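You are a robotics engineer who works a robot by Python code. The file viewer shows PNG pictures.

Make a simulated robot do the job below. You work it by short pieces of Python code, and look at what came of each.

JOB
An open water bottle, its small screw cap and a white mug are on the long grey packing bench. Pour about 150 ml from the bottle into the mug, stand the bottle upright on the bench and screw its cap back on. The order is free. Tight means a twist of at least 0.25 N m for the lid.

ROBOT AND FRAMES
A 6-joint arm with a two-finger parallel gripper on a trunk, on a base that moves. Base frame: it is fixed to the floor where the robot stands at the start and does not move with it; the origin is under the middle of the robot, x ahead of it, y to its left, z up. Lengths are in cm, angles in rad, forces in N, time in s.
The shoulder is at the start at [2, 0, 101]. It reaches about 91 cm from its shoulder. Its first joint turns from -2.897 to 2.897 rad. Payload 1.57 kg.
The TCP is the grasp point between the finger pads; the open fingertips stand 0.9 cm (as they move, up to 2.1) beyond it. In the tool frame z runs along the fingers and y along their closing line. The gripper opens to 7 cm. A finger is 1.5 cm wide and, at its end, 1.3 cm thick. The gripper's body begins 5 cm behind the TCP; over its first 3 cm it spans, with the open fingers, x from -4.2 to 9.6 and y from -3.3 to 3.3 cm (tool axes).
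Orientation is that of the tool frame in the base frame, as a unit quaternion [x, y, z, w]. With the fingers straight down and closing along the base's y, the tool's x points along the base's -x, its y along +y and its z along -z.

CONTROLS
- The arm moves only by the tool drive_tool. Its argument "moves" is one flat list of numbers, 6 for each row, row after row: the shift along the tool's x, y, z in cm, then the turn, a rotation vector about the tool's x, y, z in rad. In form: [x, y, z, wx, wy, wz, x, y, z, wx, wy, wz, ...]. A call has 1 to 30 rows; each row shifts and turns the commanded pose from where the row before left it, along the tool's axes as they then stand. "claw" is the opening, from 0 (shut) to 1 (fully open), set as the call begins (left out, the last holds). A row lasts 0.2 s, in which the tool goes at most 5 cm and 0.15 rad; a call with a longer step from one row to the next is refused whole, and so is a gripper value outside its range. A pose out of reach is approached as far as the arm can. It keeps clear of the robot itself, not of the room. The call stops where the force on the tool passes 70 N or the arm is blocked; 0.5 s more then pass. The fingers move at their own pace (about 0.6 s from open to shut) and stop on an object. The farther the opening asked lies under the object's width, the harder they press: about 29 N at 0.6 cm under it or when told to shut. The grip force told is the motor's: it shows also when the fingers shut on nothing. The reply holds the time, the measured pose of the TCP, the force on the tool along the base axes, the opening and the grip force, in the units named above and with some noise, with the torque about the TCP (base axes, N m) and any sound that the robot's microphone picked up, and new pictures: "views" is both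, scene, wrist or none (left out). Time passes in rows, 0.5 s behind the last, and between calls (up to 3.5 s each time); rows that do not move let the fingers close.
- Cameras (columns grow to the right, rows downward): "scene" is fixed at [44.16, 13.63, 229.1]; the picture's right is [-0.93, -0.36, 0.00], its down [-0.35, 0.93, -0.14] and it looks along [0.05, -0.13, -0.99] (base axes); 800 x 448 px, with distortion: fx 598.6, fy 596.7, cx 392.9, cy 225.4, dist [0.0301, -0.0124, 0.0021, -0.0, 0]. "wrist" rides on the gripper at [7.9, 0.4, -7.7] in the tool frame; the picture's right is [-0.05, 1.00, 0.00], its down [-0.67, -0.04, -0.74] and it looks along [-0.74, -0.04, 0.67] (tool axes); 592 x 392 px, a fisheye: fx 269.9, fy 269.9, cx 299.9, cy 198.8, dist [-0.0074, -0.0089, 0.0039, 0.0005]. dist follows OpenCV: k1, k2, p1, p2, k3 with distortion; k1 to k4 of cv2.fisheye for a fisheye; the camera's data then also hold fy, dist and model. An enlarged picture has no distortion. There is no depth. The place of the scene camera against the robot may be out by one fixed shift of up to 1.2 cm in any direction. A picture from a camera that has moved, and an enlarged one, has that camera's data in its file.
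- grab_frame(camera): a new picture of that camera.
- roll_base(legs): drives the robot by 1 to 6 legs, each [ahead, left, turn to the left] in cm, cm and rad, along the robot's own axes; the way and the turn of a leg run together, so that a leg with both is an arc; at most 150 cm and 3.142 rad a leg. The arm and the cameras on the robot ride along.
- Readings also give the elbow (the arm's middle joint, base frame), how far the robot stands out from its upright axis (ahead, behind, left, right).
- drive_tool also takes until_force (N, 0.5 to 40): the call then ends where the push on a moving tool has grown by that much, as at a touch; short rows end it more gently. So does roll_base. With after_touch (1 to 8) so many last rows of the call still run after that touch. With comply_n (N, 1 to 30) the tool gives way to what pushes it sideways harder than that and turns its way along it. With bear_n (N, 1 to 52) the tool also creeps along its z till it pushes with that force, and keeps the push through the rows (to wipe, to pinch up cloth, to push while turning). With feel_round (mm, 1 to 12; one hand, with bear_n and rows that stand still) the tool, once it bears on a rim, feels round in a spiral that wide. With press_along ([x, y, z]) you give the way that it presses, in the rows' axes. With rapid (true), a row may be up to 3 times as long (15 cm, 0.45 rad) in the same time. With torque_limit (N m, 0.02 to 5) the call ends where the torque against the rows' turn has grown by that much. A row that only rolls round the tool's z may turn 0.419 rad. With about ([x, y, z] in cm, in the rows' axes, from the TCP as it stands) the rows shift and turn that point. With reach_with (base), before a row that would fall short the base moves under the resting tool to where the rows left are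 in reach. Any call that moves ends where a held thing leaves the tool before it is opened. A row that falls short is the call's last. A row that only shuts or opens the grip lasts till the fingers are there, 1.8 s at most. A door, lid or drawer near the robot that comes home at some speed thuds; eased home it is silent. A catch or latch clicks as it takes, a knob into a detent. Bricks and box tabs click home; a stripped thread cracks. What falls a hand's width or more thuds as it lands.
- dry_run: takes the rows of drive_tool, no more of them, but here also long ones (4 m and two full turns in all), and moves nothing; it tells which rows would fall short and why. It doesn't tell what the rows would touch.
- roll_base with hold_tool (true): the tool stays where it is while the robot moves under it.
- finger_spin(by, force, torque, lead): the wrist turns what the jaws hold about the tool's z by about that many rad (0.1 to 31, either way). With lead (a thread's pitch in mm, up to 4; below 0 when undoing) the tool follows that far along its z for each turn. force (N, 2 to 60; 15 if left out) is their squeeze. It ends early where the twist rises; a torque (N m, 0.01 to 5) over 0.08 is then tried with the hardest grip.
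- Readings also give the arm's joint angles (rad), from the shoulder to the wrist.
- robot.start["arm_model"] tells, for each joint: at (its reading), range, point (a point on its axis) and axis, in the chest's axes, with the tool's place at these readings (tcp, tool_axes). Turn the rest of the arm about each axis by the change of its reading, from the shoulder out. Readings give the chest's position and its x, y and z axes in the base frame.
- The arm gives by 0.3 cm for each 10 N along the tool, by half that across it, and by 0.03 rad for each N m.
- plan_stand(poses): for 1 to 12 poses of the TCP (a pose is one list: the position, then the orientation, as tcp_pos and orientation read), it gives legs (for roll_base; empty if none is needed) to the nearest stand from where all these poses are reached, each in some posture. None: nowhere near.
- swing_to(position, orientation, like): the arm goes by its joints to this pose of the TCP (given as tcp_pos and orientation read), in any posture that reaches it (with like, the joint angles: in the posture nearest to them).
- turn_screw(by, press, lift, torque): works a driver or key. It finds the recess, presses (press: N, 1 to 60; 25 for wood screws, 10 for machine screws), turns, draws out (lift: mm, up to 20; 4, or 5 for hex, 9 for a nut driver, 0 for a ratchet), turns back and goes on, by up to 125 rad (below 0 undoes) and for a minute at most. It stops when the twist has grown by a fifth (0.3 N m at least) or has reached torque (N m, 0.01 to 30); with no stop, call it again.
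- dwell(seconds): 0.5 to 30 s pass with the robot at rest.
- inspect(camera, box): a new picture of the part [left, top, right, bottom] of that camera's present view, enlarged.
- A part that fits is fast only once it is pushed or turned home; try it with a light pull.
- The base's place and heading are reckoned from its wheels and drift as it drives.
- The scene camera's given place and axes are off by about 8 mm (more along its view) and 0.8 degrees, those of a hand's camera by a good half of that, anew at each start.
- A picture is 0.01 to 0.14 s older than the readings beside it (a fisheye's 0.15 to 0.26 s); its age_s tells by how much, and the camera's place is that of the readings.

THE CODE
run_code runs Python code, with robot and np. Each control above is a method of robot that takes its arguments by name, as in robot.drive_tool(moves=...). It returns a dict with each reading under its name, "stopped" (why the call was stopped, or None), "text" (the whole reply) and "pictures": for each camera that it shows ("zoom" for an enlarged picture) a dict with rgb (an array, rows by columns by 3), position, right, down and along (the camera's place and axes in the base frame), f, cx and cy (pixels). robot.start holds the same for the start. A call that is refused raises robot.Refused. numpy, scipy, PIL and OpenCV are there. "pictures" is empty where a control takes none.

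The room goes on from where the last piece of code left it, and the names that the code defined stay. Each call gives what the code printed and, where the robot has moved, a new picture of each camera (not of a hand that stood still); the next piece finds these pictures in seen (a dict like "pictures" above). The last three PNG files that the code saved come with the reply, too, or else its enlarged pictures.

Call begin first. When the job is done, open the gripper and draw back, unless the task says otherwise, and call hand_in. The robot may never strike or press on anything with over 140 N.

Request:
begin()

```text
The code runs in /workdir/runs/start0.
time_s: 0.0
tcp_pos: [36.27, 7.86, 132.53]
orientation: [0.0, 1.0, -0.001, 0.0]
wrist_force: [-0.1, -0.7, -0.8]
moment: [0.0, -0.01, -0.04]
grip_width: 6.98
grip_force: 0.0
joint angles: [-0.223, -0.049, 0.0, 1.314, 0.0, 1.876, 0.223]
elbow: [4.01, 0.67, 137.55]
robot x, y, heading: [-0.33, 0.32, -0.002]
stands out: [40.9, 32.6, 28.7, 28.5]
chest position: [0.01, 0.11, 100.95]
chest axes: [[1.0, 0.0, -0.0007], [0.0, 1.0, -0.0009], [0.0007, 0.0009, 1.0]]
at 0 s; pictures: scene, wrist
```

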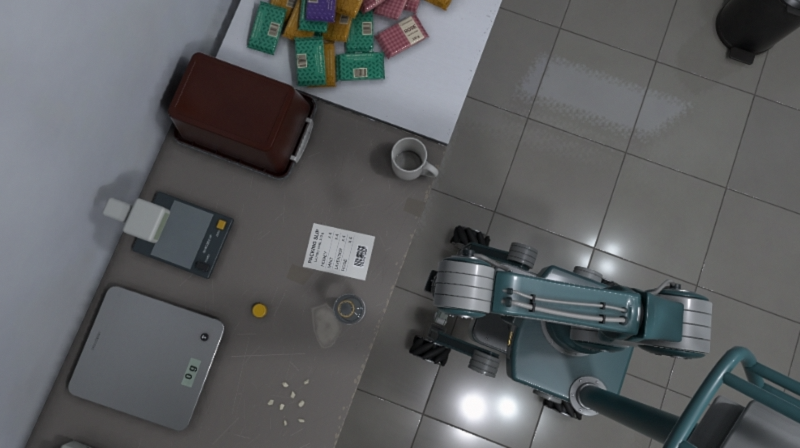

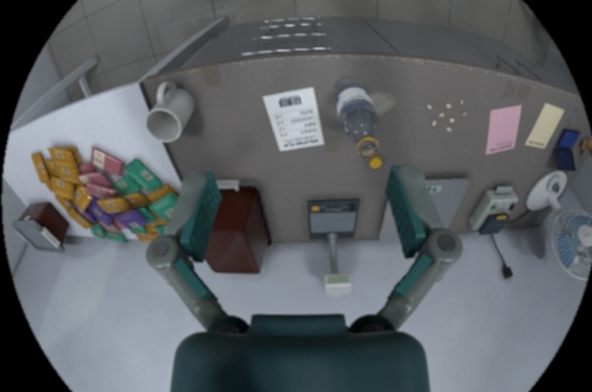

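```python
import json
s=robot.start
for k,v in s.items():
    if k=='pictures':
        for c,p in v.items():
            print(c,{kk:(vv if kk!='rgb' else vv.shape) for kk,vv in p.items()})
    else: print(k,v)
r=robot.inspect(camera='scene',box=[290,270,390,360])
r=robot.inspect(camera='scene',box=[370,120,460,200])
r=robot.inspect(camera='wrist',box=[310,60,430,190])
print(r['text'])
```

```text
stopped None
text time_s: 0.0
tcp_pos: [36.27, 7.86, 132.53]
orientation: [0.0, 1.0, -0.001, 0.0]
wrist_force: [-0.1, -0.7, -0.8]
moment: [0.0, -0.01, -0.04]
grip_width: 6.98
grip_force: 0.0
joint angles: [-0.223, -0.049, 0.0, 1.314, 0.0, 1.876, 0.223]
elbow: [4.01, 0.67, 137.55]
robot x, y, heading: [-0.33, 0.32, -0.002]
stands out: [40.9, 32.6, 28.7, 28.5]
chest position: [0.01, 0.11, 100.95]
chest axes: [[1.0, 0.0, -0.0007], [0.0, 1.0, -0.0009], [0.0007, 0.0009, 1.0]]
time_s 0.0
tcp_pos [36.27, 7.86, 132.53]
orientation [0.0, 1.0, -0.001, 0.0]
wrist_force [-0.1, -0.7, -0.8]
moment [0.0, -0.01, -0.04]
grip_width 6.98
grip_force 0.0
joint angles [-0.223, -0.049, 0.0, 1.314, 0.0, 1.876, 0.223]
elbow [4.01, 0.67, 137.55]
robot x, y, heading [-0.33, 0.32, -0.002]
stands out [40.9, 32.6, 28.7, 28.5]
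chest position [0.01, 0.11, 100.95]
chest axes [[1.0, 0.0, -0.0007], [0.0, 1.0, -0.0009], [0.0007, 0.0009, 1.0]]
scene {'position': array([ 44.16,  13.63, 229.1 ]), 'right': array([-0.934 , -0.3572,  0.    ]), 'down': array([-0.3538,  0.9253, -0.1366]), 'along': array([ 0.0488, -0.1276, -0.9906]), 'f': 598.6, 'cx': 392.9, 'cy': 225.4, 'fy': 596.7, 'dist': array([ 0.0301, -0.0124,  0.0021, -0.    ,  0.    ]), 'model': 'radial', 'age_s': 0.096, 'rgb': (448, 800, 3)}
wrist {'position': array([ 28.3 ,   8.37, 140.07]), 'right': array([0.0527, 0.9986, 0.0016]), 'down': array([ 0.6669, -0.0364,  0.7443]), 'along': array([ 0.7433, -0.0382, -0.6678]), 'f': 269.9, 'cx': 299.9, 'cy': 198.8, 'fy': 269.9, 'dist': array([-0.0074, -0.0089,  0.0039,  0.0005]), 'model': 'fisheye', 'age_s': 0.245, 'rgb': (392, 592, 3)}
arm_model {'at': [-0.22358, -0.04904, 0.0, 1.31406, 0.0, 1.8764, 0.22393], 'range': [[-2.86234, 2.86234], [-1.46608, 2.05949], [0.0, 0.0], [0.03491, 2.56563], [-2.86234, 2.86234], [-2.00713, 2.00713], [-3.00197, 3.00197]], 'point': [[1.94, -0.08, -16.64], [1.93, -0.09, 0.11], [1.4, -0.22, 10.96], [3.87, 0.32, 36.47], [13.4, 2.48, 43.56], [36.02, 7.62, 50.9], [36.03, 7.63, 43.9]], 'axis': [[0.0007, 0.0009, -1.0], [-0.2218, 0.9751, 0.0007], [0.0, 0.0, 0.0], [-0.2218, 0.9751, 0.0007], [0.9297, 0.2112, 0.3019], [-0.2218, 0.9751, 0.0007], [0.0008, 0.0009, -1.0]], 'slides': [False, False, False, False, False, False, False], 'tcp': [36.04, 7.64, 31.79], 'tool_axes': [[-1.0, 0.0002, -0.0008], [0.0002, 1.0, 0.0009], [0.0008, 0.0009, -1.0]]}
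3.70 times; it has an f, cx and cy of its own
at 0 s; pictures: 002_zoom.png, 003_zoom.png, 004_zoom.png
```

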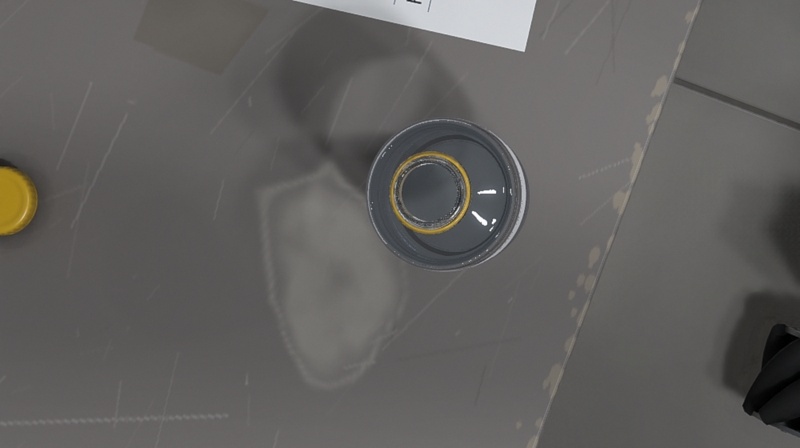

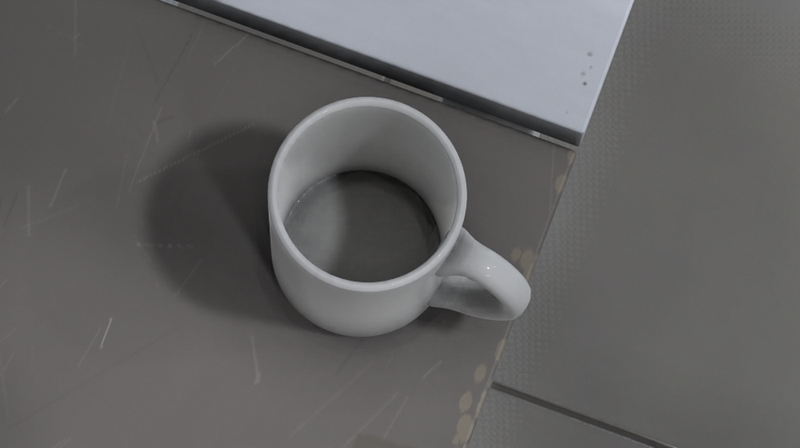

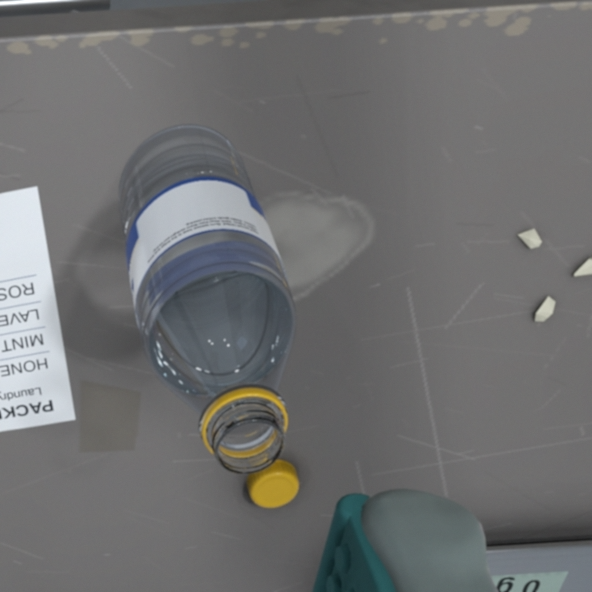

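```python
import cv2
from scipy.spatial.transform import Rotation as Rot
from PIL import Image
np.set_printoptions(precision=3,suppress=True)
def ray(p,u,v):
    f=p['f'];fy=p.get('fy',f)
    K=np.array([[f,0,p['cx']],[0,fy,p['cy']],[0,0,1.]])
    m=p.get('model',None)
    pt=np.array([[[u,v]]],float)
    if m=='fisheye':
        xd=(u-p['cx'])/f; yd=(v-p['cy'])/fy; td=np.hypot(xd,yd); k=p['dist']; t=td
        for _ in range(20):
            t=td/(1+k[0]*t**2+k[1]*t**4+k[2]*t**6+k[3]*t**8)
        s=np.sin(t)/max(td,1e-9)
        d=np.array([xd*s,yd*s,np.cos(t)])
    elif m=='radial':
        x,y=cv2.undistortPoints(pt,K,np.array(p['dist'],float))[0,0]; d=np.array([x,y,1.])
    else:
        d=np.array([(u-p['cx'])/f,(v-p['cy'])/fy,1.])
    w=d[0]*np.array(p['right'])+d[1]*np.array(p['down'])+d[2]*np.array(p['along'])
    return np.array(p['position'],float),w/np.linalg.norm(w)
def proj(p,X):
    X=np.atleast_2d(np.array(X,float))-np.array(p['position'])
    c=np.stack([X@np.array(p['right']),X@np.array(p['down']),X@np.array(p['along'])],1)
    f=p['f'];fy=p.get('fy',f);m=p.get('model',None)
    if m=='fisheye':
        r=np.hypot(c[:,0],c[:,1]);t=np.arctan2(r,c[:,2]);k=p['dist']
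        td=t*(1+k[0]*t**2+k[1]*t**4+k[2]*t**6+k[3]*t**8)
        x=c[:,0]/np.maximum(r,1e-9)*td;y=c[:,1]/np.maximum(r,1e-9)*td
    else:
        x=c[:,0]/c[:,2];y=c[:,1]/c[:,2]
        if m=='radial':
            k1,k2,p1,p2,k3=p['dist'];r2=x*x+y*y;g=1+k1*r2+k2*r2**2+k3*r2**3
            x,y=x*g+2*p1*x*y+p2*(r2+2*x*x),y*g+p1*(r2+2*y*y)+2*p2*x*y
    return np.stack([f*x+p['cx'],fy*y+p['cy']],1)
def tri(rays):
    A=np.zeros((3,3));b=np.zeros(3)
    for o,d in rays:
        M=np.eye(3)-np.outer(d,d);A+=M;b+=M@o
    X=np.linalg.solve(A,b)
    return X,[float(np.linalg.norm(np.cross(X-o,d))) for o,d in rays]
def onz(p,u,v,z):
    o,d=ray(p,u,v);return o+d*(z-o[2])/d[2]
S=robot.start['pictures']['scene'];W=robot.start['pictures']['wrist']
for n,a,b in [('cap',(259.5,310.5),(376,162.5)),('mouth',(344.5,308.5),(367.5,149.5)),('mugrim',(408.5,154.5),(164,124)),('slipA',(375.5,236),(263,96)),('slipB',(366,280.5),(314,87)),('slipC',(303,267.5),(324.5,145.5)),('slipD',(313,223.5),(278,151))]:
    print(n,tri([ray(S,*a),ray(W,*b)]))
print({k:(v if k!='rgb' else v.shape) for k,v in r['pictures']['zoom'].items()})
Image.fromarray(W['rgb']).resize((1184,784),Image.LANCZOS).save('w.png')
Image.fromarray(S['rgb']).resize((1600,896),Image.LANCZOS).save('s.png')
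```

```text
cap (array([72.743, 25.392, 88.697]), [0.19812917921282563, 0.19812917921284964])
mouth (array([ 53.119,  17.255, 108.311]), [0.05348410797001368, 0.0534841079700106])
mugrim (array([ 53.02 , -20.327,  96.169]), [0.34349347870179797, 0.3434934787018064])
slipA (array([54.164, -0.907, 86.369]), [0.0510983034011444, 0.051098303401144414])
slipB (array([52.367, 10.034, 87.112]), [0.1125108461204379, 0.11251084612043877])
slipC (array([67.265, 12.331, 88.234]), [0.052297032106637435, 0.05229703210664452])
slipD (array([69.126,  1.313, 87.261]), [0.4381040965280883, 0.43810409652808796])
{'position': array([ 28.3 ,   8.37, 140.07]), 'right': array([0.053, 0.999, 0.002]), 'down': array([ 0.667, -0.036,  0.744]), 'along': array([ 0.743, -0.038, -0.668]), 'f': 998.9, 'cx': -15.8, 'cy': 624.5, 'age_s': 0.245, 'rgb': (592, 592, 3)}
at 0 s; pictures: w.png, s.png
```

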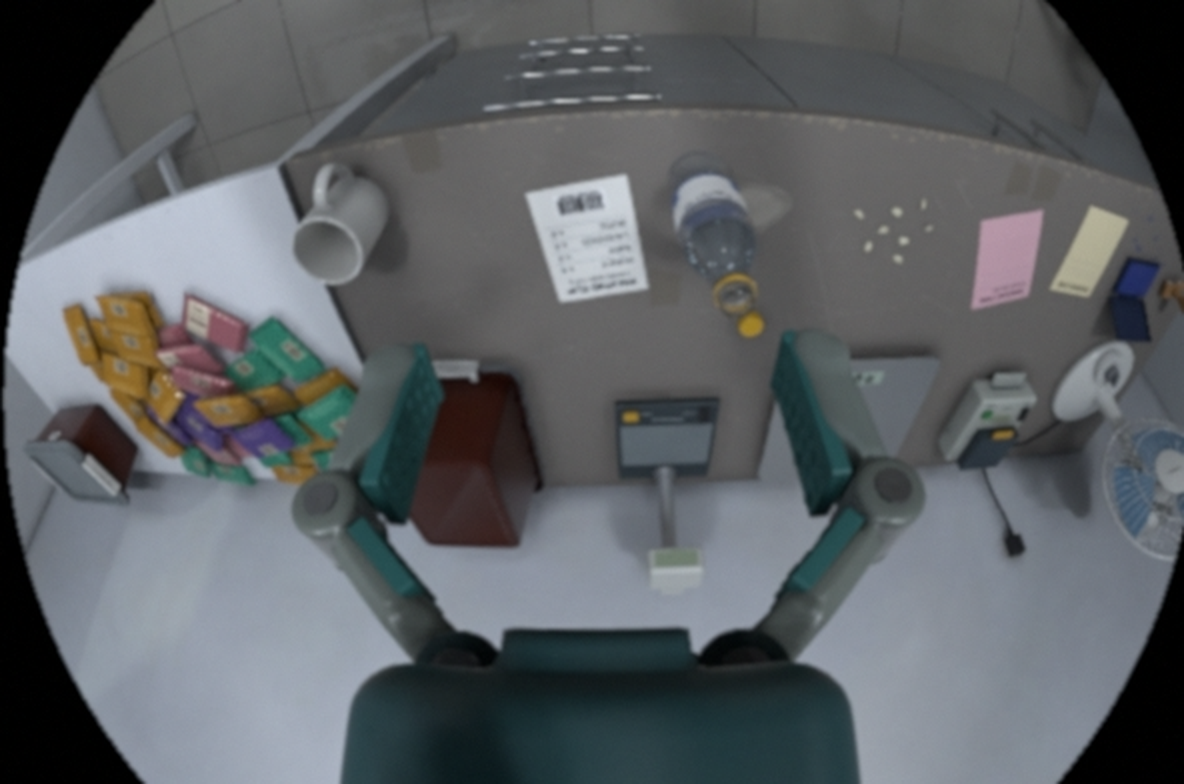

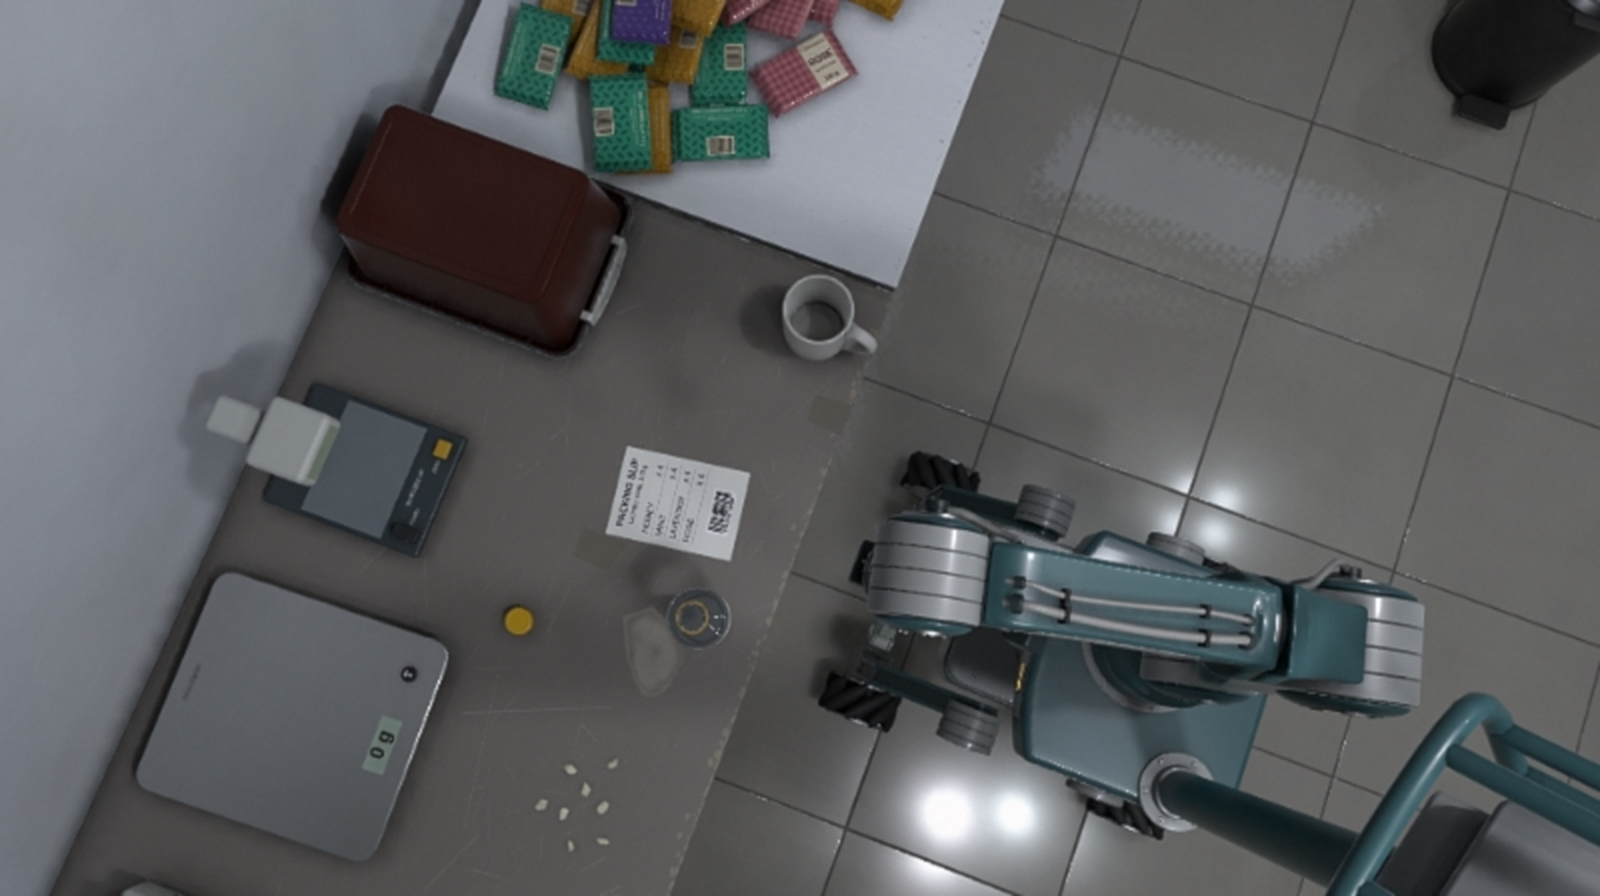

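```python
AM=robot.start['arm_model']
CH=np.array(robot.start['chest position']);CA=np.array(robot.start['chest axes']).T
def fk(q,full=False):
    R=np.eye(3);t=np.zeros(3);pts=[]
    for i in range(7):
        a=np.array(AM['axis'][i]);p=np.array(AM['point'][i])
        pts.append(R@p+t)
        if np.linalg.norm(a)<.5: continue
        Ri=Rot.from_rotvec(a/np.linalg.norm(a)*(q[i]-AM['at'][i])).as_matrix()
        t=R@(p-Ri@p)+t;R=R@Ri
    P=CA@(R@np.array(AM['tcp'])+t)+CH;RR=CA@R@np.array(AM['tool_axes']).T
    if full: return P,RR,[CA@x+CH for x in pts]
    return P,RR
from scipy.optimize import least_squares
IDX=[0,1,3,4,5,6]
def ik(P,R,q0):
    lo=np.array([AM['range'][i][0] for i in IDX]);hi=np.array([AM['range'][i][1] for i in IDX])
    def f(x):
        q=np.zeros(7);q[IDX]=x;p,r=fk(q)
        return np.r_[p-P,30*Rot.from_matrix(r.T@R).as_rotvec()]
    s=least_squares(f,np.clip(np.array(q0)[IDX],lo+1e-3,hi-1e-3),bounds=(lo,hi))
    q=np.zeros(7);q[IDX]=s.x;return q,np.linalg.norm(s.fun)
last=dict(robot.start)
def pose(r=None):
    r=r or last
    return np.array(r['tcp_pos'],float),Rot.from_quat(r['orientation']).as_matrix()
def brief(r):
    print('t',r['time_s'],'tcp',r['tcp_pos'],'q',r['orientation'],'F',r['wrist_force'],'M',r['moment'],'grip',r['grip_width'],r['grip_force'],'J',r['joint angles'],'stop',r['stopped'])
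def rows_between(P0,R0,P1,R1,vs=3.0,ws=0.1,nmin=1):
    rv=Rot.from_matrix(R0.T@R1).as_rotvec()
    n=max(nmin,int(np.ceil(np.linalg.norm(P1-P0)/vs)),int(np.ceil(np.linalg.norm(rv)/ws)))
    rows=[];R=R0.copy();dR=Rot.from_rotvec(rv/n).as_matrix()
    for i in range(n):
        rows.append(np.r_[R.T@((P1-P0)/n),rv/n]);R=R@dR
    return rows
def drive(rows,**kw):
    global last
    r=robot.drive_tool(moves=[float(x) for x in np.array(rows).ravel()],**kw);last=r;return r
def goto(P1,R1=None,vs=3.0,ws=0.1,show=True,**kw):
    P0,R0=pose()
    if R1 is None:R1=R0
    rows=rows_between(P0,R0,np.array(P1,float),R1,vs,ws)
    while rows:
        r=drive(rows[:30],**kw);rows=rows[30:]
        if r['stopped']:break
    if show:brief(r)
    return r
def toolR(yaw,pitch,roll=0):
    # pitch: 90 = straight down, 0 = level ahead; camera underneath / towards the robot
    R=np.diag([-1.,1,-1])
    return Rot.from_euler('z',yaw,degrees=True).as_matrix()@Rot.from_euler('y',pitch-90,degrees=True).as_matrix()@R@Rot.from_euler('z',roll,degrees=True).as_matrix()
print(fk(last['joint angles']))
print(toolR(0,0))
for i in range(3):
    r=robot.dwell(seconds=2);last=r;print(r['text'])
q0=last['joint angles']
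for P,R in [([53,17,98],toolR(18,10)),([40,13,98],toolR(18,10)),([53,17,98],toolR(0,10)),([40,17,98],toolR(0,10)),([53,-9,102],toolR(0,10))]:
    q,e=ik(np.array(P,float),R,[-.2,.3,0,2.2,0,-.9,0]);print(P,q,e,fk(q,True)[2][3],fk(q,True)[2][5])
```

```text
(array([ 36.086,   7.761, 132.708]), array([[-1.   , -0.   ,  0.001],
       [-0.   ,  1.   ,  0.   ],
       [-0.001,  0.   , -1.   ]]))
[[-0.  0.  1.]
 [ 0.  1.  0.]
 [-1.  0. -0.]]
time_s: 2.0
tcp_pos: [36.3, 7.86, 132.49]
orientation: [0.0, 1.0, -0.001, -0.001]
wrist_force: [-0.6, 0.7, -0.2]
mean force: [0.18, 0.04, 0.05]
moment: [-0.03, 0.01, -0.01]
grip_width: 6.98
grip_force: 0.1
joint angles: [-0.223, -0.049, 0.0, 1.314, 0.0, 1.876, 0.223]
elbow: [3.94, 0.52, 137.31]
robot x, y, heading: [-0.33, 0.32, -0.002]
stands out: [40.9, 32.6, 28.7, 28.5]
chest position: [0.01, 0.11, 100.95]
chest axes: [[1.0, 0.0, -0.0007], [0.0, 1.0, -0.0009], [0.0007, 0.0009, 1.0]]
time_s: 4.0
tcp_pos: [36.3, 7.86, 132.49]
orientation: [0.0, 1.0, -0.001, -0.001]
wrist_force: [-0.9, 0.0, 0.2]
mean force: [0.23, -0.02, 0.09]
moment: [0.0, 0.0, -0.01]
grip_width: 6.98
grip_force: 0.0
joint angles: [-0.223, -0.049, 0.0, 1.314, 0.0, 1.876, 0.223]
elbow: [3.94, 0.52, 137.31]
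robot x, y, heading: [-0.33, 0.32, -0.002]
stands out: [40.9, 32.6, 28.7, 28.5]
chest position: [0.01, 0.11, 100.95]
chest axes: [[1.0, 0.0, -0.0007], [0.0, 1.0, -0.0009], [0.0007, 0.0009, 1.0]]
time_s: 6.0
tcp_pos: [36.3, 7.86, 132.49]
orientation: [0.0, 1.0, -0.001, -0.001]
wrist_force: [-0.3, 0.3, 1.0]
mean force: [0.03, 0.02, 0.07]
moment: [-0.02, 0.03, 0.01]
grip_width: 6.98
grip_force: 0.1
joint angles: [-0.223, -0.049, 0.0, 1.314, 0.0, 1.876, 0.223]
elbow: [3.94, 0.52, 137.31]
robot x, y, heading: [-0.33, 0.32, -0.002]
stands out: [40.9, 32.6, 28.7, 28.5]
chest position: [0.01, 0.11, 100.95]
chest axes: [[1.0, 0.0, -0.0007], [0.0, 1.0, -0.0009], [0.0007, 0.0009, 1.0]]
[53, 17, 98] [-0.325  0.403  0.     2.343  0.013 -1.001 -0.005] 4.614071323144977e-14 [ 18.72    5.668 132.879] [ 35.101  11.182 101.313]
[40, 13, 98] [-0.346  0.263  0.     2.566  0.041 -1.052 -0.014] 6.283195036730136 [ 14.251   4.449 135.041] [ 28.02    9.404 102.163]
[53, 17, 98] [-0.485  0.426  0.     2.297  0.564 -1.033 -0.222] 1.727926622471575e-14 [ 18.241   8.604 132.468] [ 34.179  16.999 101.313]
[40, 17, 98] [-0.736  0.289  0.     2.566  0.822 -1.189 -0.216] 1.902382139921426 [ 12.289   9.401 134.686] [ 22.489  18.651 101.436]
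[53, -9, 102] [ 0.273  0.265  0.     2.382 -0.339 -0.924  0.161] 3.4915204301048226e-14 [ 14.609  -3.527 135.014] [ 34.179  -9.003 105.314]
at 6 s; pictures: scene, wrist
```

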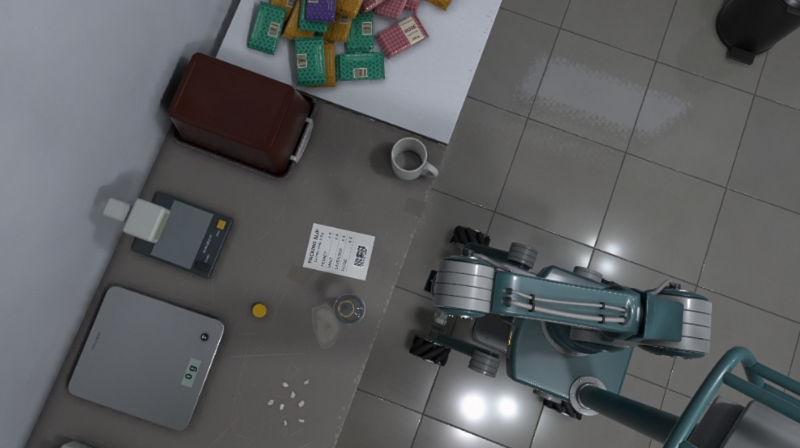

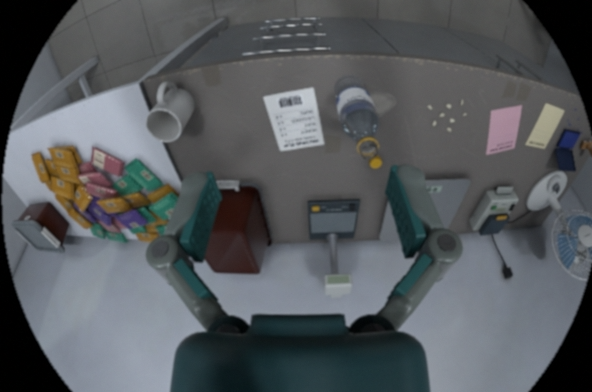

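```python
r=robot.roll_base(legs=[[-12,0,0]]);last=r;print(r['text'])
def upd():
    global CH,CA
    CH=np.array(last['chest position']);CA=np.array(last['chest axes']).T
upd();print(fk(last['joint angles']))
```

```text
time_s: 7.4
tcp_pos: [24.33, 8.0, 132.45]
orientation: [-0.002, 1.0, -0.001, -0.001]
wrist_force: [0.6, 0.0, 1.0]
moment: [-0.01, 0.0, -0.01]
grip_width: 6.98
grip_force: 0.1
joint angles: [-0.223, -0.049, 0.0, 1.314, -0.002, 1.876, 0.223]
elbow: [-7.91, 0.41, 137.46]
robot x, y, heading: [-11.56, 0.15, 0.003]
stands out: [40.9, 33.6, 28.7, 28.7]
chest position: [-11.9, 0.04, 100.9]
chest axes: [[1.0, 0.0029, -0.0007], [-0.0029, 1.0, -0.0009], [0.0007, 0.0009, 1.0]]
(array([ 24.162,   7.76 , 132.659]), array([[-1.   , -0.002,  0.001],
       [-0.002,  1.   , -0.002],
       [-0.001, -0.002, -1.   ]]))
at 7 s; pictures: scene, wrist
```

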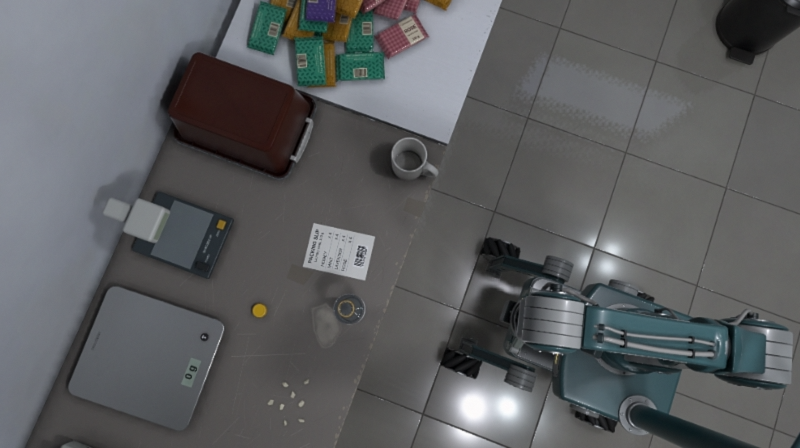

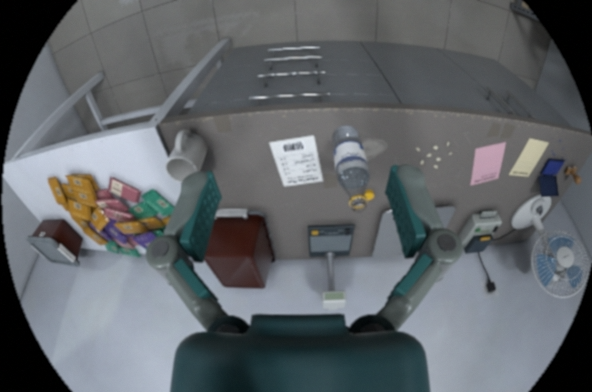

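```python
V={}
def snap(name,box=None,cam='wrist'):
    r=robot.grab_frame(camera=cam) if box is None else robot.inspect(camera=cam,box=[int(b) for b in box])
    p=r['pictures'][cam if box is None else 'zoom'];p=dict(p);p['tcp']=pose();V[name]=p;return p
def zoom_at(name,X,half,cam='wrist'):
    p=snap(name+'_full',None,cam);u,v=proj(p,X)[0]
    h,w=p['rgb'].shape[:2]
    u=np.clip(u,half,w-half);v=np.clip(v,half,h-half)
    return snap(name,[u-half,v-half,u+half,v+half],cam)
def hold(n=2,**kw): return drive([np.zeros(6)]*n,**kw)
goto([33,13,118],toolR(10,60))
goto([39,15,100],toolR(10,48))
r=hold();brief(r)
p=zoom_at('b1',[53.1,17.2,98],135)
```

```text
t 9.6 tcp [32.82, 12.83, 118.27] q [-0.081, 0.963, 0.023, 0.256] F [-0.3, 0.7, 0.7] M [-0.01, -0.01, 0.02] grip 6.98 0.1 J [-0.316, -0.126, 0.0, 1.871, -0.093, 0.88, 0.19] stop None
t 11.6 tcp [39.32, 14.86, 99.82] q [-0.083, 0.929, 0.031, 0.359] F [-0.2, 0.1, 0.4] M [0.01, 0.01, 0.03] grip 6.98 0.1 J [-0.33, 0.175, 0.0, 2.155, -0.934, 0.133, 1.045] stop None
t 12.1 tcp [39.34, 14.82, 99.84] q [-0.083, 0.929, 0.03, 0.359] F [-0.6, -0.5, -1.0] M [0.01, 0.03, -0.01] grip 6.98 0.2 J [-0.33, 0.175, 0.0, 2.155, -0.935, 0.133, 1.045] stop None
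at 12 s; pictures: scene, wrist, 015_zoom.png
```

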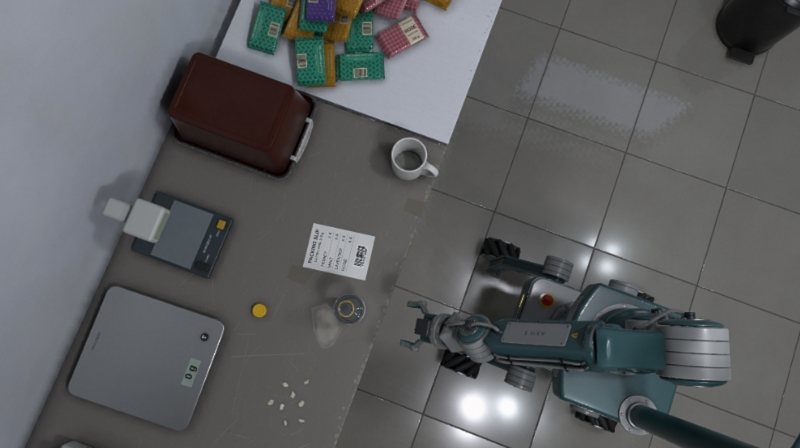

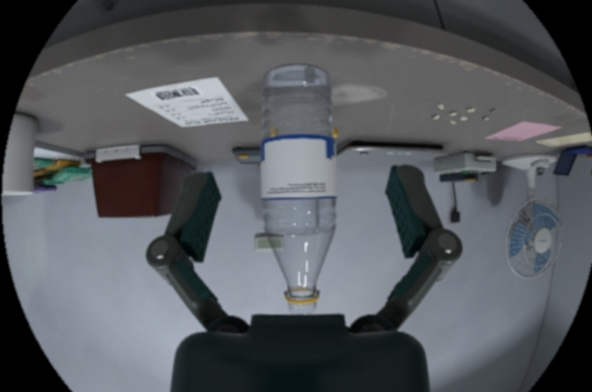

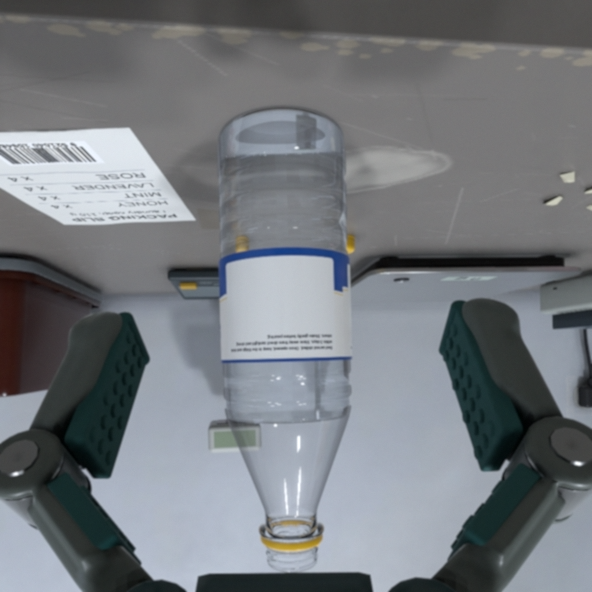

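```python
def up(name,scale=2,rot=True,fn=None):
    im=Image.fromarray(V[name]['rgb']);im=im.resize((im.width*scale,im.height*scale),Image.LANCZOS)
    if rot: im=im.rotate(180)
    im.save(fn or name+'.png')
goto([39,15,103],toolR(10,45));hold()
p=zoom_at('b2',[53.1,17.2,104],70)
p=zoom_at('b3',[53.1,17.2,92],70)
p=zoom_at('b4',[53.1,17.2,107.5],28)
for n in ['b1','b2','b3','b4']:print(n,{k:v for k,v in V[n].items() if k not in('rgb','tcp')})
```

```text
t 13.0 tcp [38.86, 15.2, 102.97] q [-0.081, 0.921, 0.035, 0.381] F [-1.4, 0.8, -0.6] M [0.01, 0.01, -0.03] grip 6.98 0.0 J [-0.339, 0.108, 0.0, 2.159, -0.887, 0.148, 1.0] stop None
b1 {'position': array([ 28.52,  13.38, 100.02]), 'right': array([-0.136,  0.99 ,  0.033]), 'down': array([-0.002, -0.034,  1.   ]), 'along': array([0.991, 0.136, 0.007]), 'f': 463.1, 'cx': 287.4, 'cy': 360.5, 'age_s': 0.242}
b2 {'position': array([ 27.92,  13.6 , 102.56]), 'right': array([-0.138,  0.99 ,  0.04 ]), 'down': array([-0.05 , -0.047,  0.998]), 'along': array([0.989, 0.136, 0.056]), 'f': 1087.4, 'cx': 290.8, 'cy': 299.3, 'age_s': 0.229}
b3 {'position': array([ 27.92,  13.6 , 102.56]), 'right': array([-0.138,  0.99 ,  0.04 ]), 'down': array([-0.05 , -0.047,  0.998]), 'along': array([0.989, 0.136, 0.056]), 'f': 840.6, 'cx': 312.3, 'cy': 755.3, 'age_s': 0.229}
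b4 {'position': array([ 27.92,  13.6 , 102.56]), 'right': array([-0.138,  0.99 ,  0.04 ]), 'down': array([-0.05 , -0.047,  0.998]), 'along': array([0.989, 0.136, 0.056]), 'f': 2208.4, 'cx': 278.1, 'cy': -6.6, 'age_s': 0.229}
at 14 s; pictures: scene, wrist, 020_zoom.png, 022_zoom.png, 024_zoom.png
```

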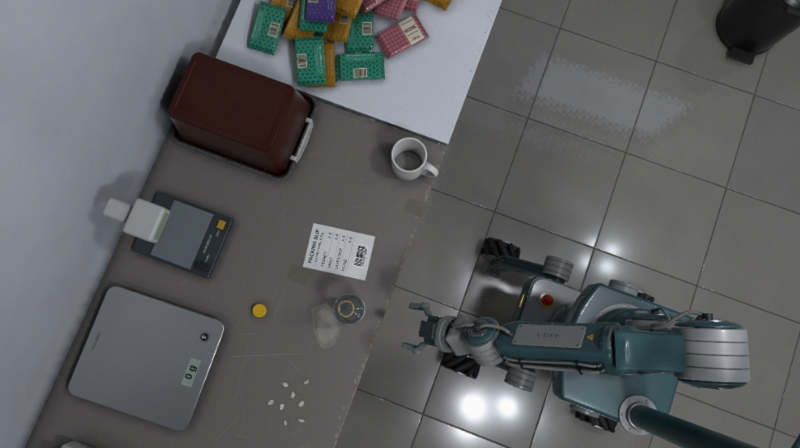

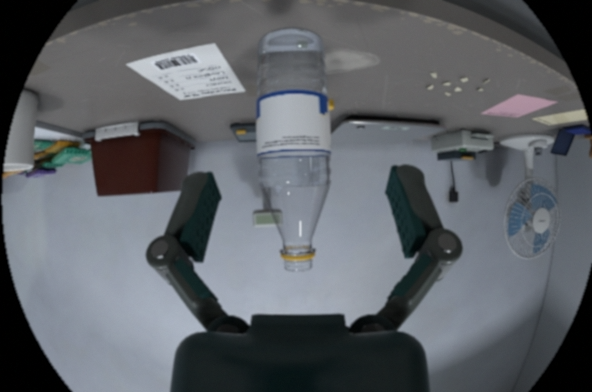

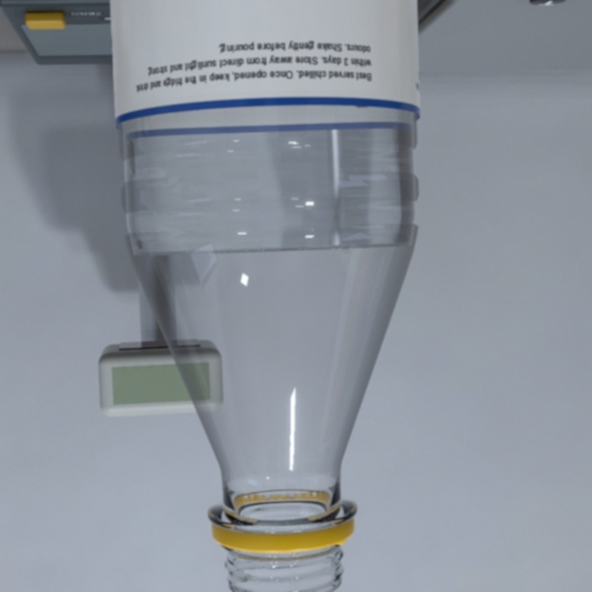

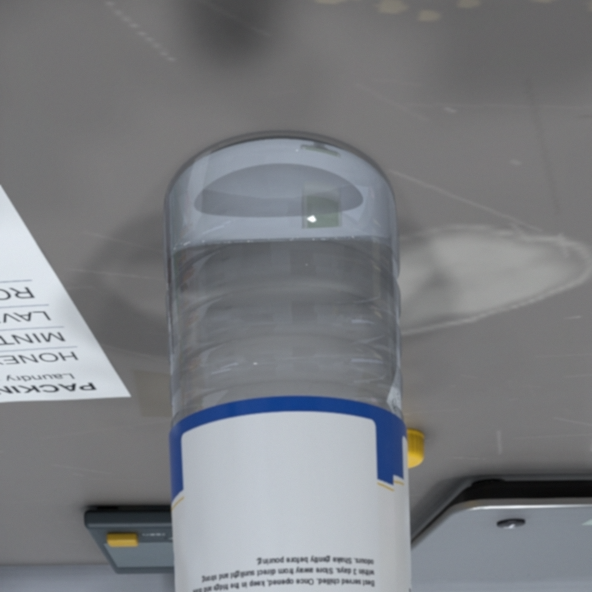

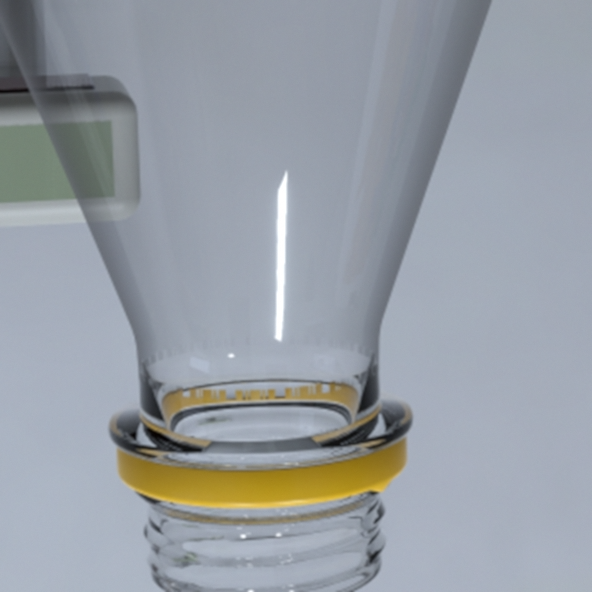

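```python
B=np.array([53.1,17.2,0])
def around(c,yaw,dist,z,pitch=48):
    return np.array([c[0]-dist*np.cos(np.radians(yaw)),c[1]-dist*np.sin(np.radians(yaw)),z]),toolR(yaw,pitch)
p=zoom_at('b5',[53.1,17.2,108.5],40)
for P,R in [around(B,55,14,107,55),around(B,-30,14,107,55)]:
    print(ik(P,R,last['joint angles']))
goto(*around(B,10,15,108,58),ws=.07)
goto(*around(B,55,14,107,55),ws=.07);hold()
p=zoom_at('c1',[53.1,17.2,99],130)
p=zoom_at('c2',[53.1,17.2,108.5],40)
```

```text
(array([ 0.068,  0.314,  0.   ,  1.692, -2.47 , -0.908,  1.754]), np.float64(4.265140004562513e-14))
(array([-0.619,  0.371,  0.   ,  1.609, -0.671,  0.997,  1.473]), np.float64(2.0921662098726635e-14))
t 14.8 tcp [38.3, 14.52, 108.16] q [-0.083, 0.958, 0.025, 0.273] F [0.0, -0.1, -0.2] M [-0.01, 0.03, -0.02] grip 6.98 0.1 J [-0.316, 0.073, 0.0, 1.953, -0.138, 0.567, 0.239] stop None
t 18.3 tcp [45.17, 5.87, 106.98] q [-0.441, 0.845, 0.139, 0.269] F [0.2, 0.6, 0.7] M [-0.01, 0.02, 0.0] grip 6.98 0.1 J [0.07, 0.309, 0.0, 1.696, 0.677, 0.906, -1.395] stop None
at 19 s; pictures: scene, wrist, 027_zoom.png, 032_zoom.png, 034_zoom.png
```

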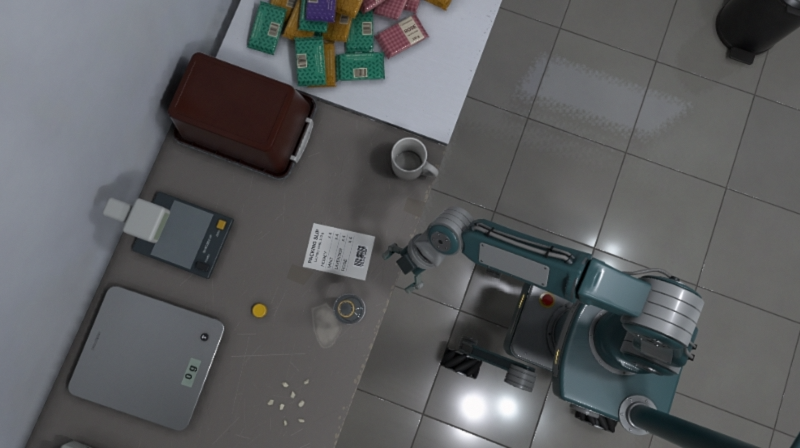

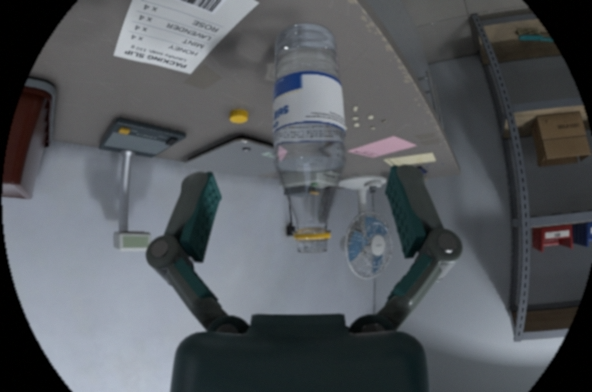

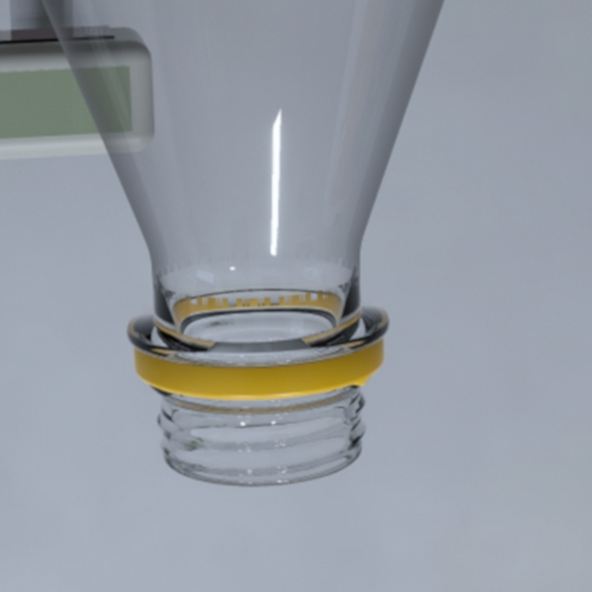

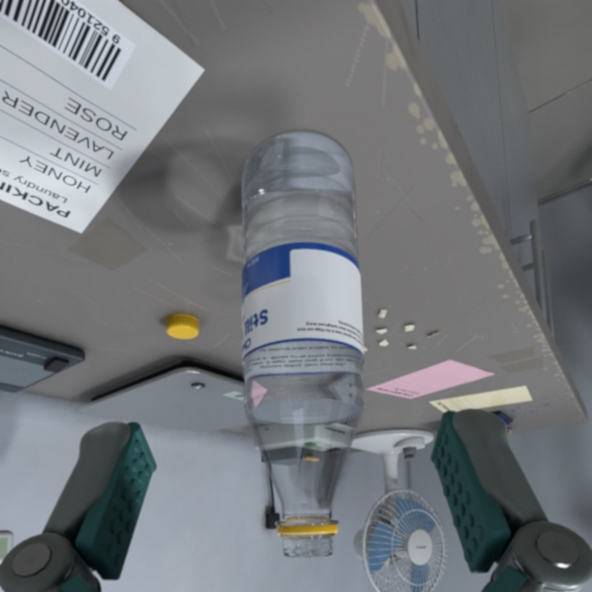

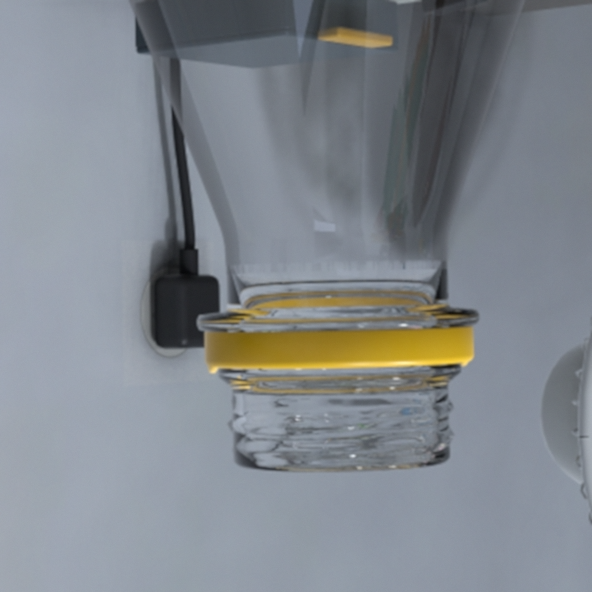

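```python
goto(*around(B,10,15,108,58),ws=.07)
goto(*around(B,-30,14,107,55),ws=.07);hold()
p=zoom_at('d1',[53.1,17.2,99],130)
p=zoom_at('d2',[53.1,17.2,108.5],40)
X,e=tri([ray(V['b5'],259,352),ray(V['c2'],339.5,347)]);print('ring',X,e)
X,e=tri([ray(V['b5'],262,455),ray(V['c2'],342,460)]);print('top',X,e)
```

```text
t 22.2 tcp [38.25, 14.37, 107.95] q [-0.086, 0.958, 0.023, 0.272] F [-0.8, -0.1, 0.0] M [-0.01, -0.03, 0.03] grip 6.98 0.0 J [-0.316, 0.073, 0.0, 1.957, -0.14, 0.567, 0.239] stop None
t 24.9 tcp [41.15, 24.46, 106.94] q [0.246, 0.921, -0.078, 0.29] F [0.0, -0.7, -0.5] M [0.0, -0.01, 0.0] grip 6.98 0.0 J [-0.62, 0.367, 0.0, 1.609, -0.668, 1.0, 1.47] stop None
ring [ 52.066  16.543 109.092] [0.050650833785549555, 0.05065083378558569]
top [ 52.069  16.525 110.441] [0.040751198735674454, 0.04075119873565187]
at 25 s; pictures: scene, wrist, 040_zoom.png, 042_zoom.png
```

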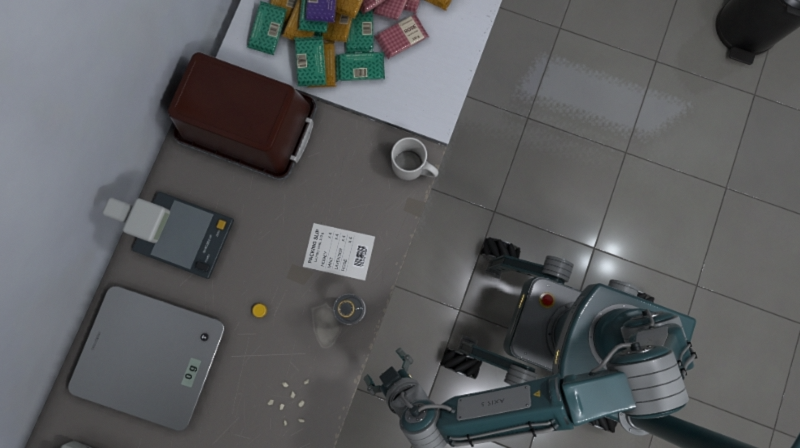

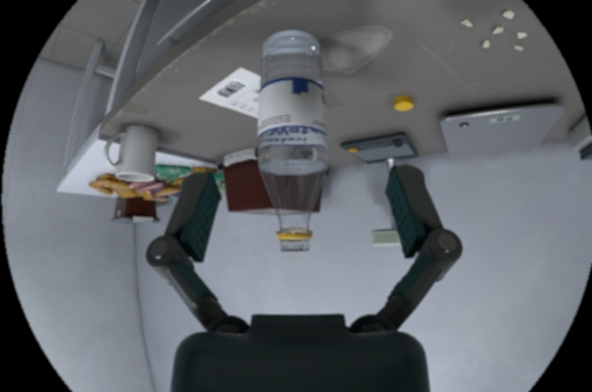

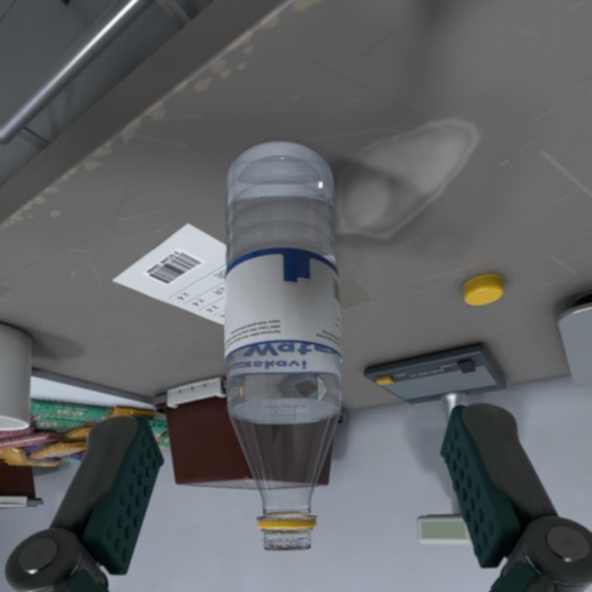

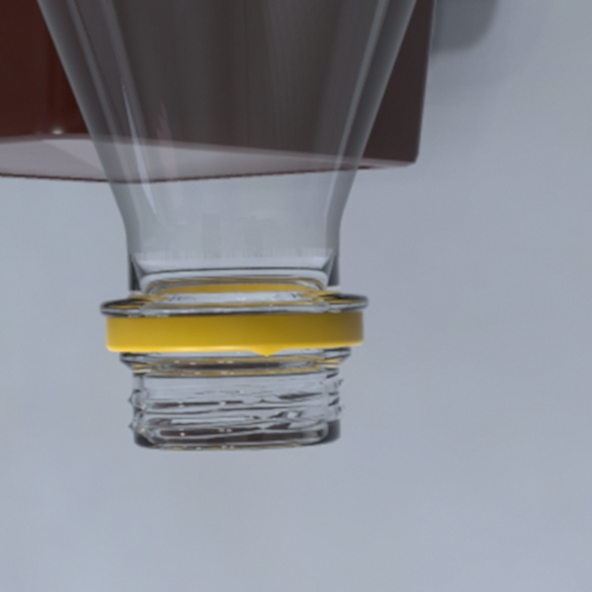

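```python
X,e=tri([ray(V['b5'],259,352),ray(V['c2'],339.5,347),ray(V['d2'],235,331)]);print('ring',X,e)
SL=[60.5,5.5,87];MG=[52.5,-20.5,93]
goto(*around(B,5,17,110,62),ws=.07)
goto([42,0,110],toolR(0,90),ws=.07);hold()
zoom_at('e1',SL,70);zoom_at('e1m',MG,55)
goto([52,-6,106],toolR(55,90),ws=.07);hold()
zoom_at('e2',SL,90)
goto([44,-19,110],toolR(-5,95),ws=.07);hold()
zoom_at('e3m',MG,75);zoom_at('e3',SL,70)
```

```text
ring [ 52.204  16.656 109.053] [0.10873467291609912, 0.11174814434581566, 0.1447223262750045]
t 27.6 tcp [36.05, 15.68, 110.06] q [-0.043, 0.969, 0.013, 0.243] F [0.9, 0.0, -0.4] M [0.02, -0.02, -0.02] grip 6.98 0.1 J [-0.374, 0.038, 0.0, 1.92, -0.201, 0.716, 0.41] stop None
t 30.2 tcp [42.01, -0.21, 109.97] q [0.002, 1.0, 0.001, 0.001] F [0.3, -0.3, 0.0] M [0.0, 0.0, 0.0] grip 6.98 0.1 J [0.007, 0.349, 0.0, 1.45, 0.002, 1.339, -0.002] stop None
t 34.1 tcp [51.93, -5.93, 105.95] q [-0.46, 0.888, -0.001, -0.001] F [0.4, 0.2, 0.1] M [-0.01, -0.01, -0.01] grip 6.98 0.0 J [0.098, 0.689, 0.0, 1.021, -0.002, 1.431, -1.051] stop None
t 38.0 tcp [43.97, -19.08, 109.95] q [0.043, 0.998, 0.003, -0.047] F [-0.4, -0.2, 0.0] M [0.0, -0.02, 0.0] grip 6.98 0.1 J [0.335, 0.571, 0.0, 1.11, -0.021, 1.548, -0.246] stop None
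at 38 s; pictures: scene, wrist, 054_zoom.png, 058_zoom.png, 060_zoom.png
```

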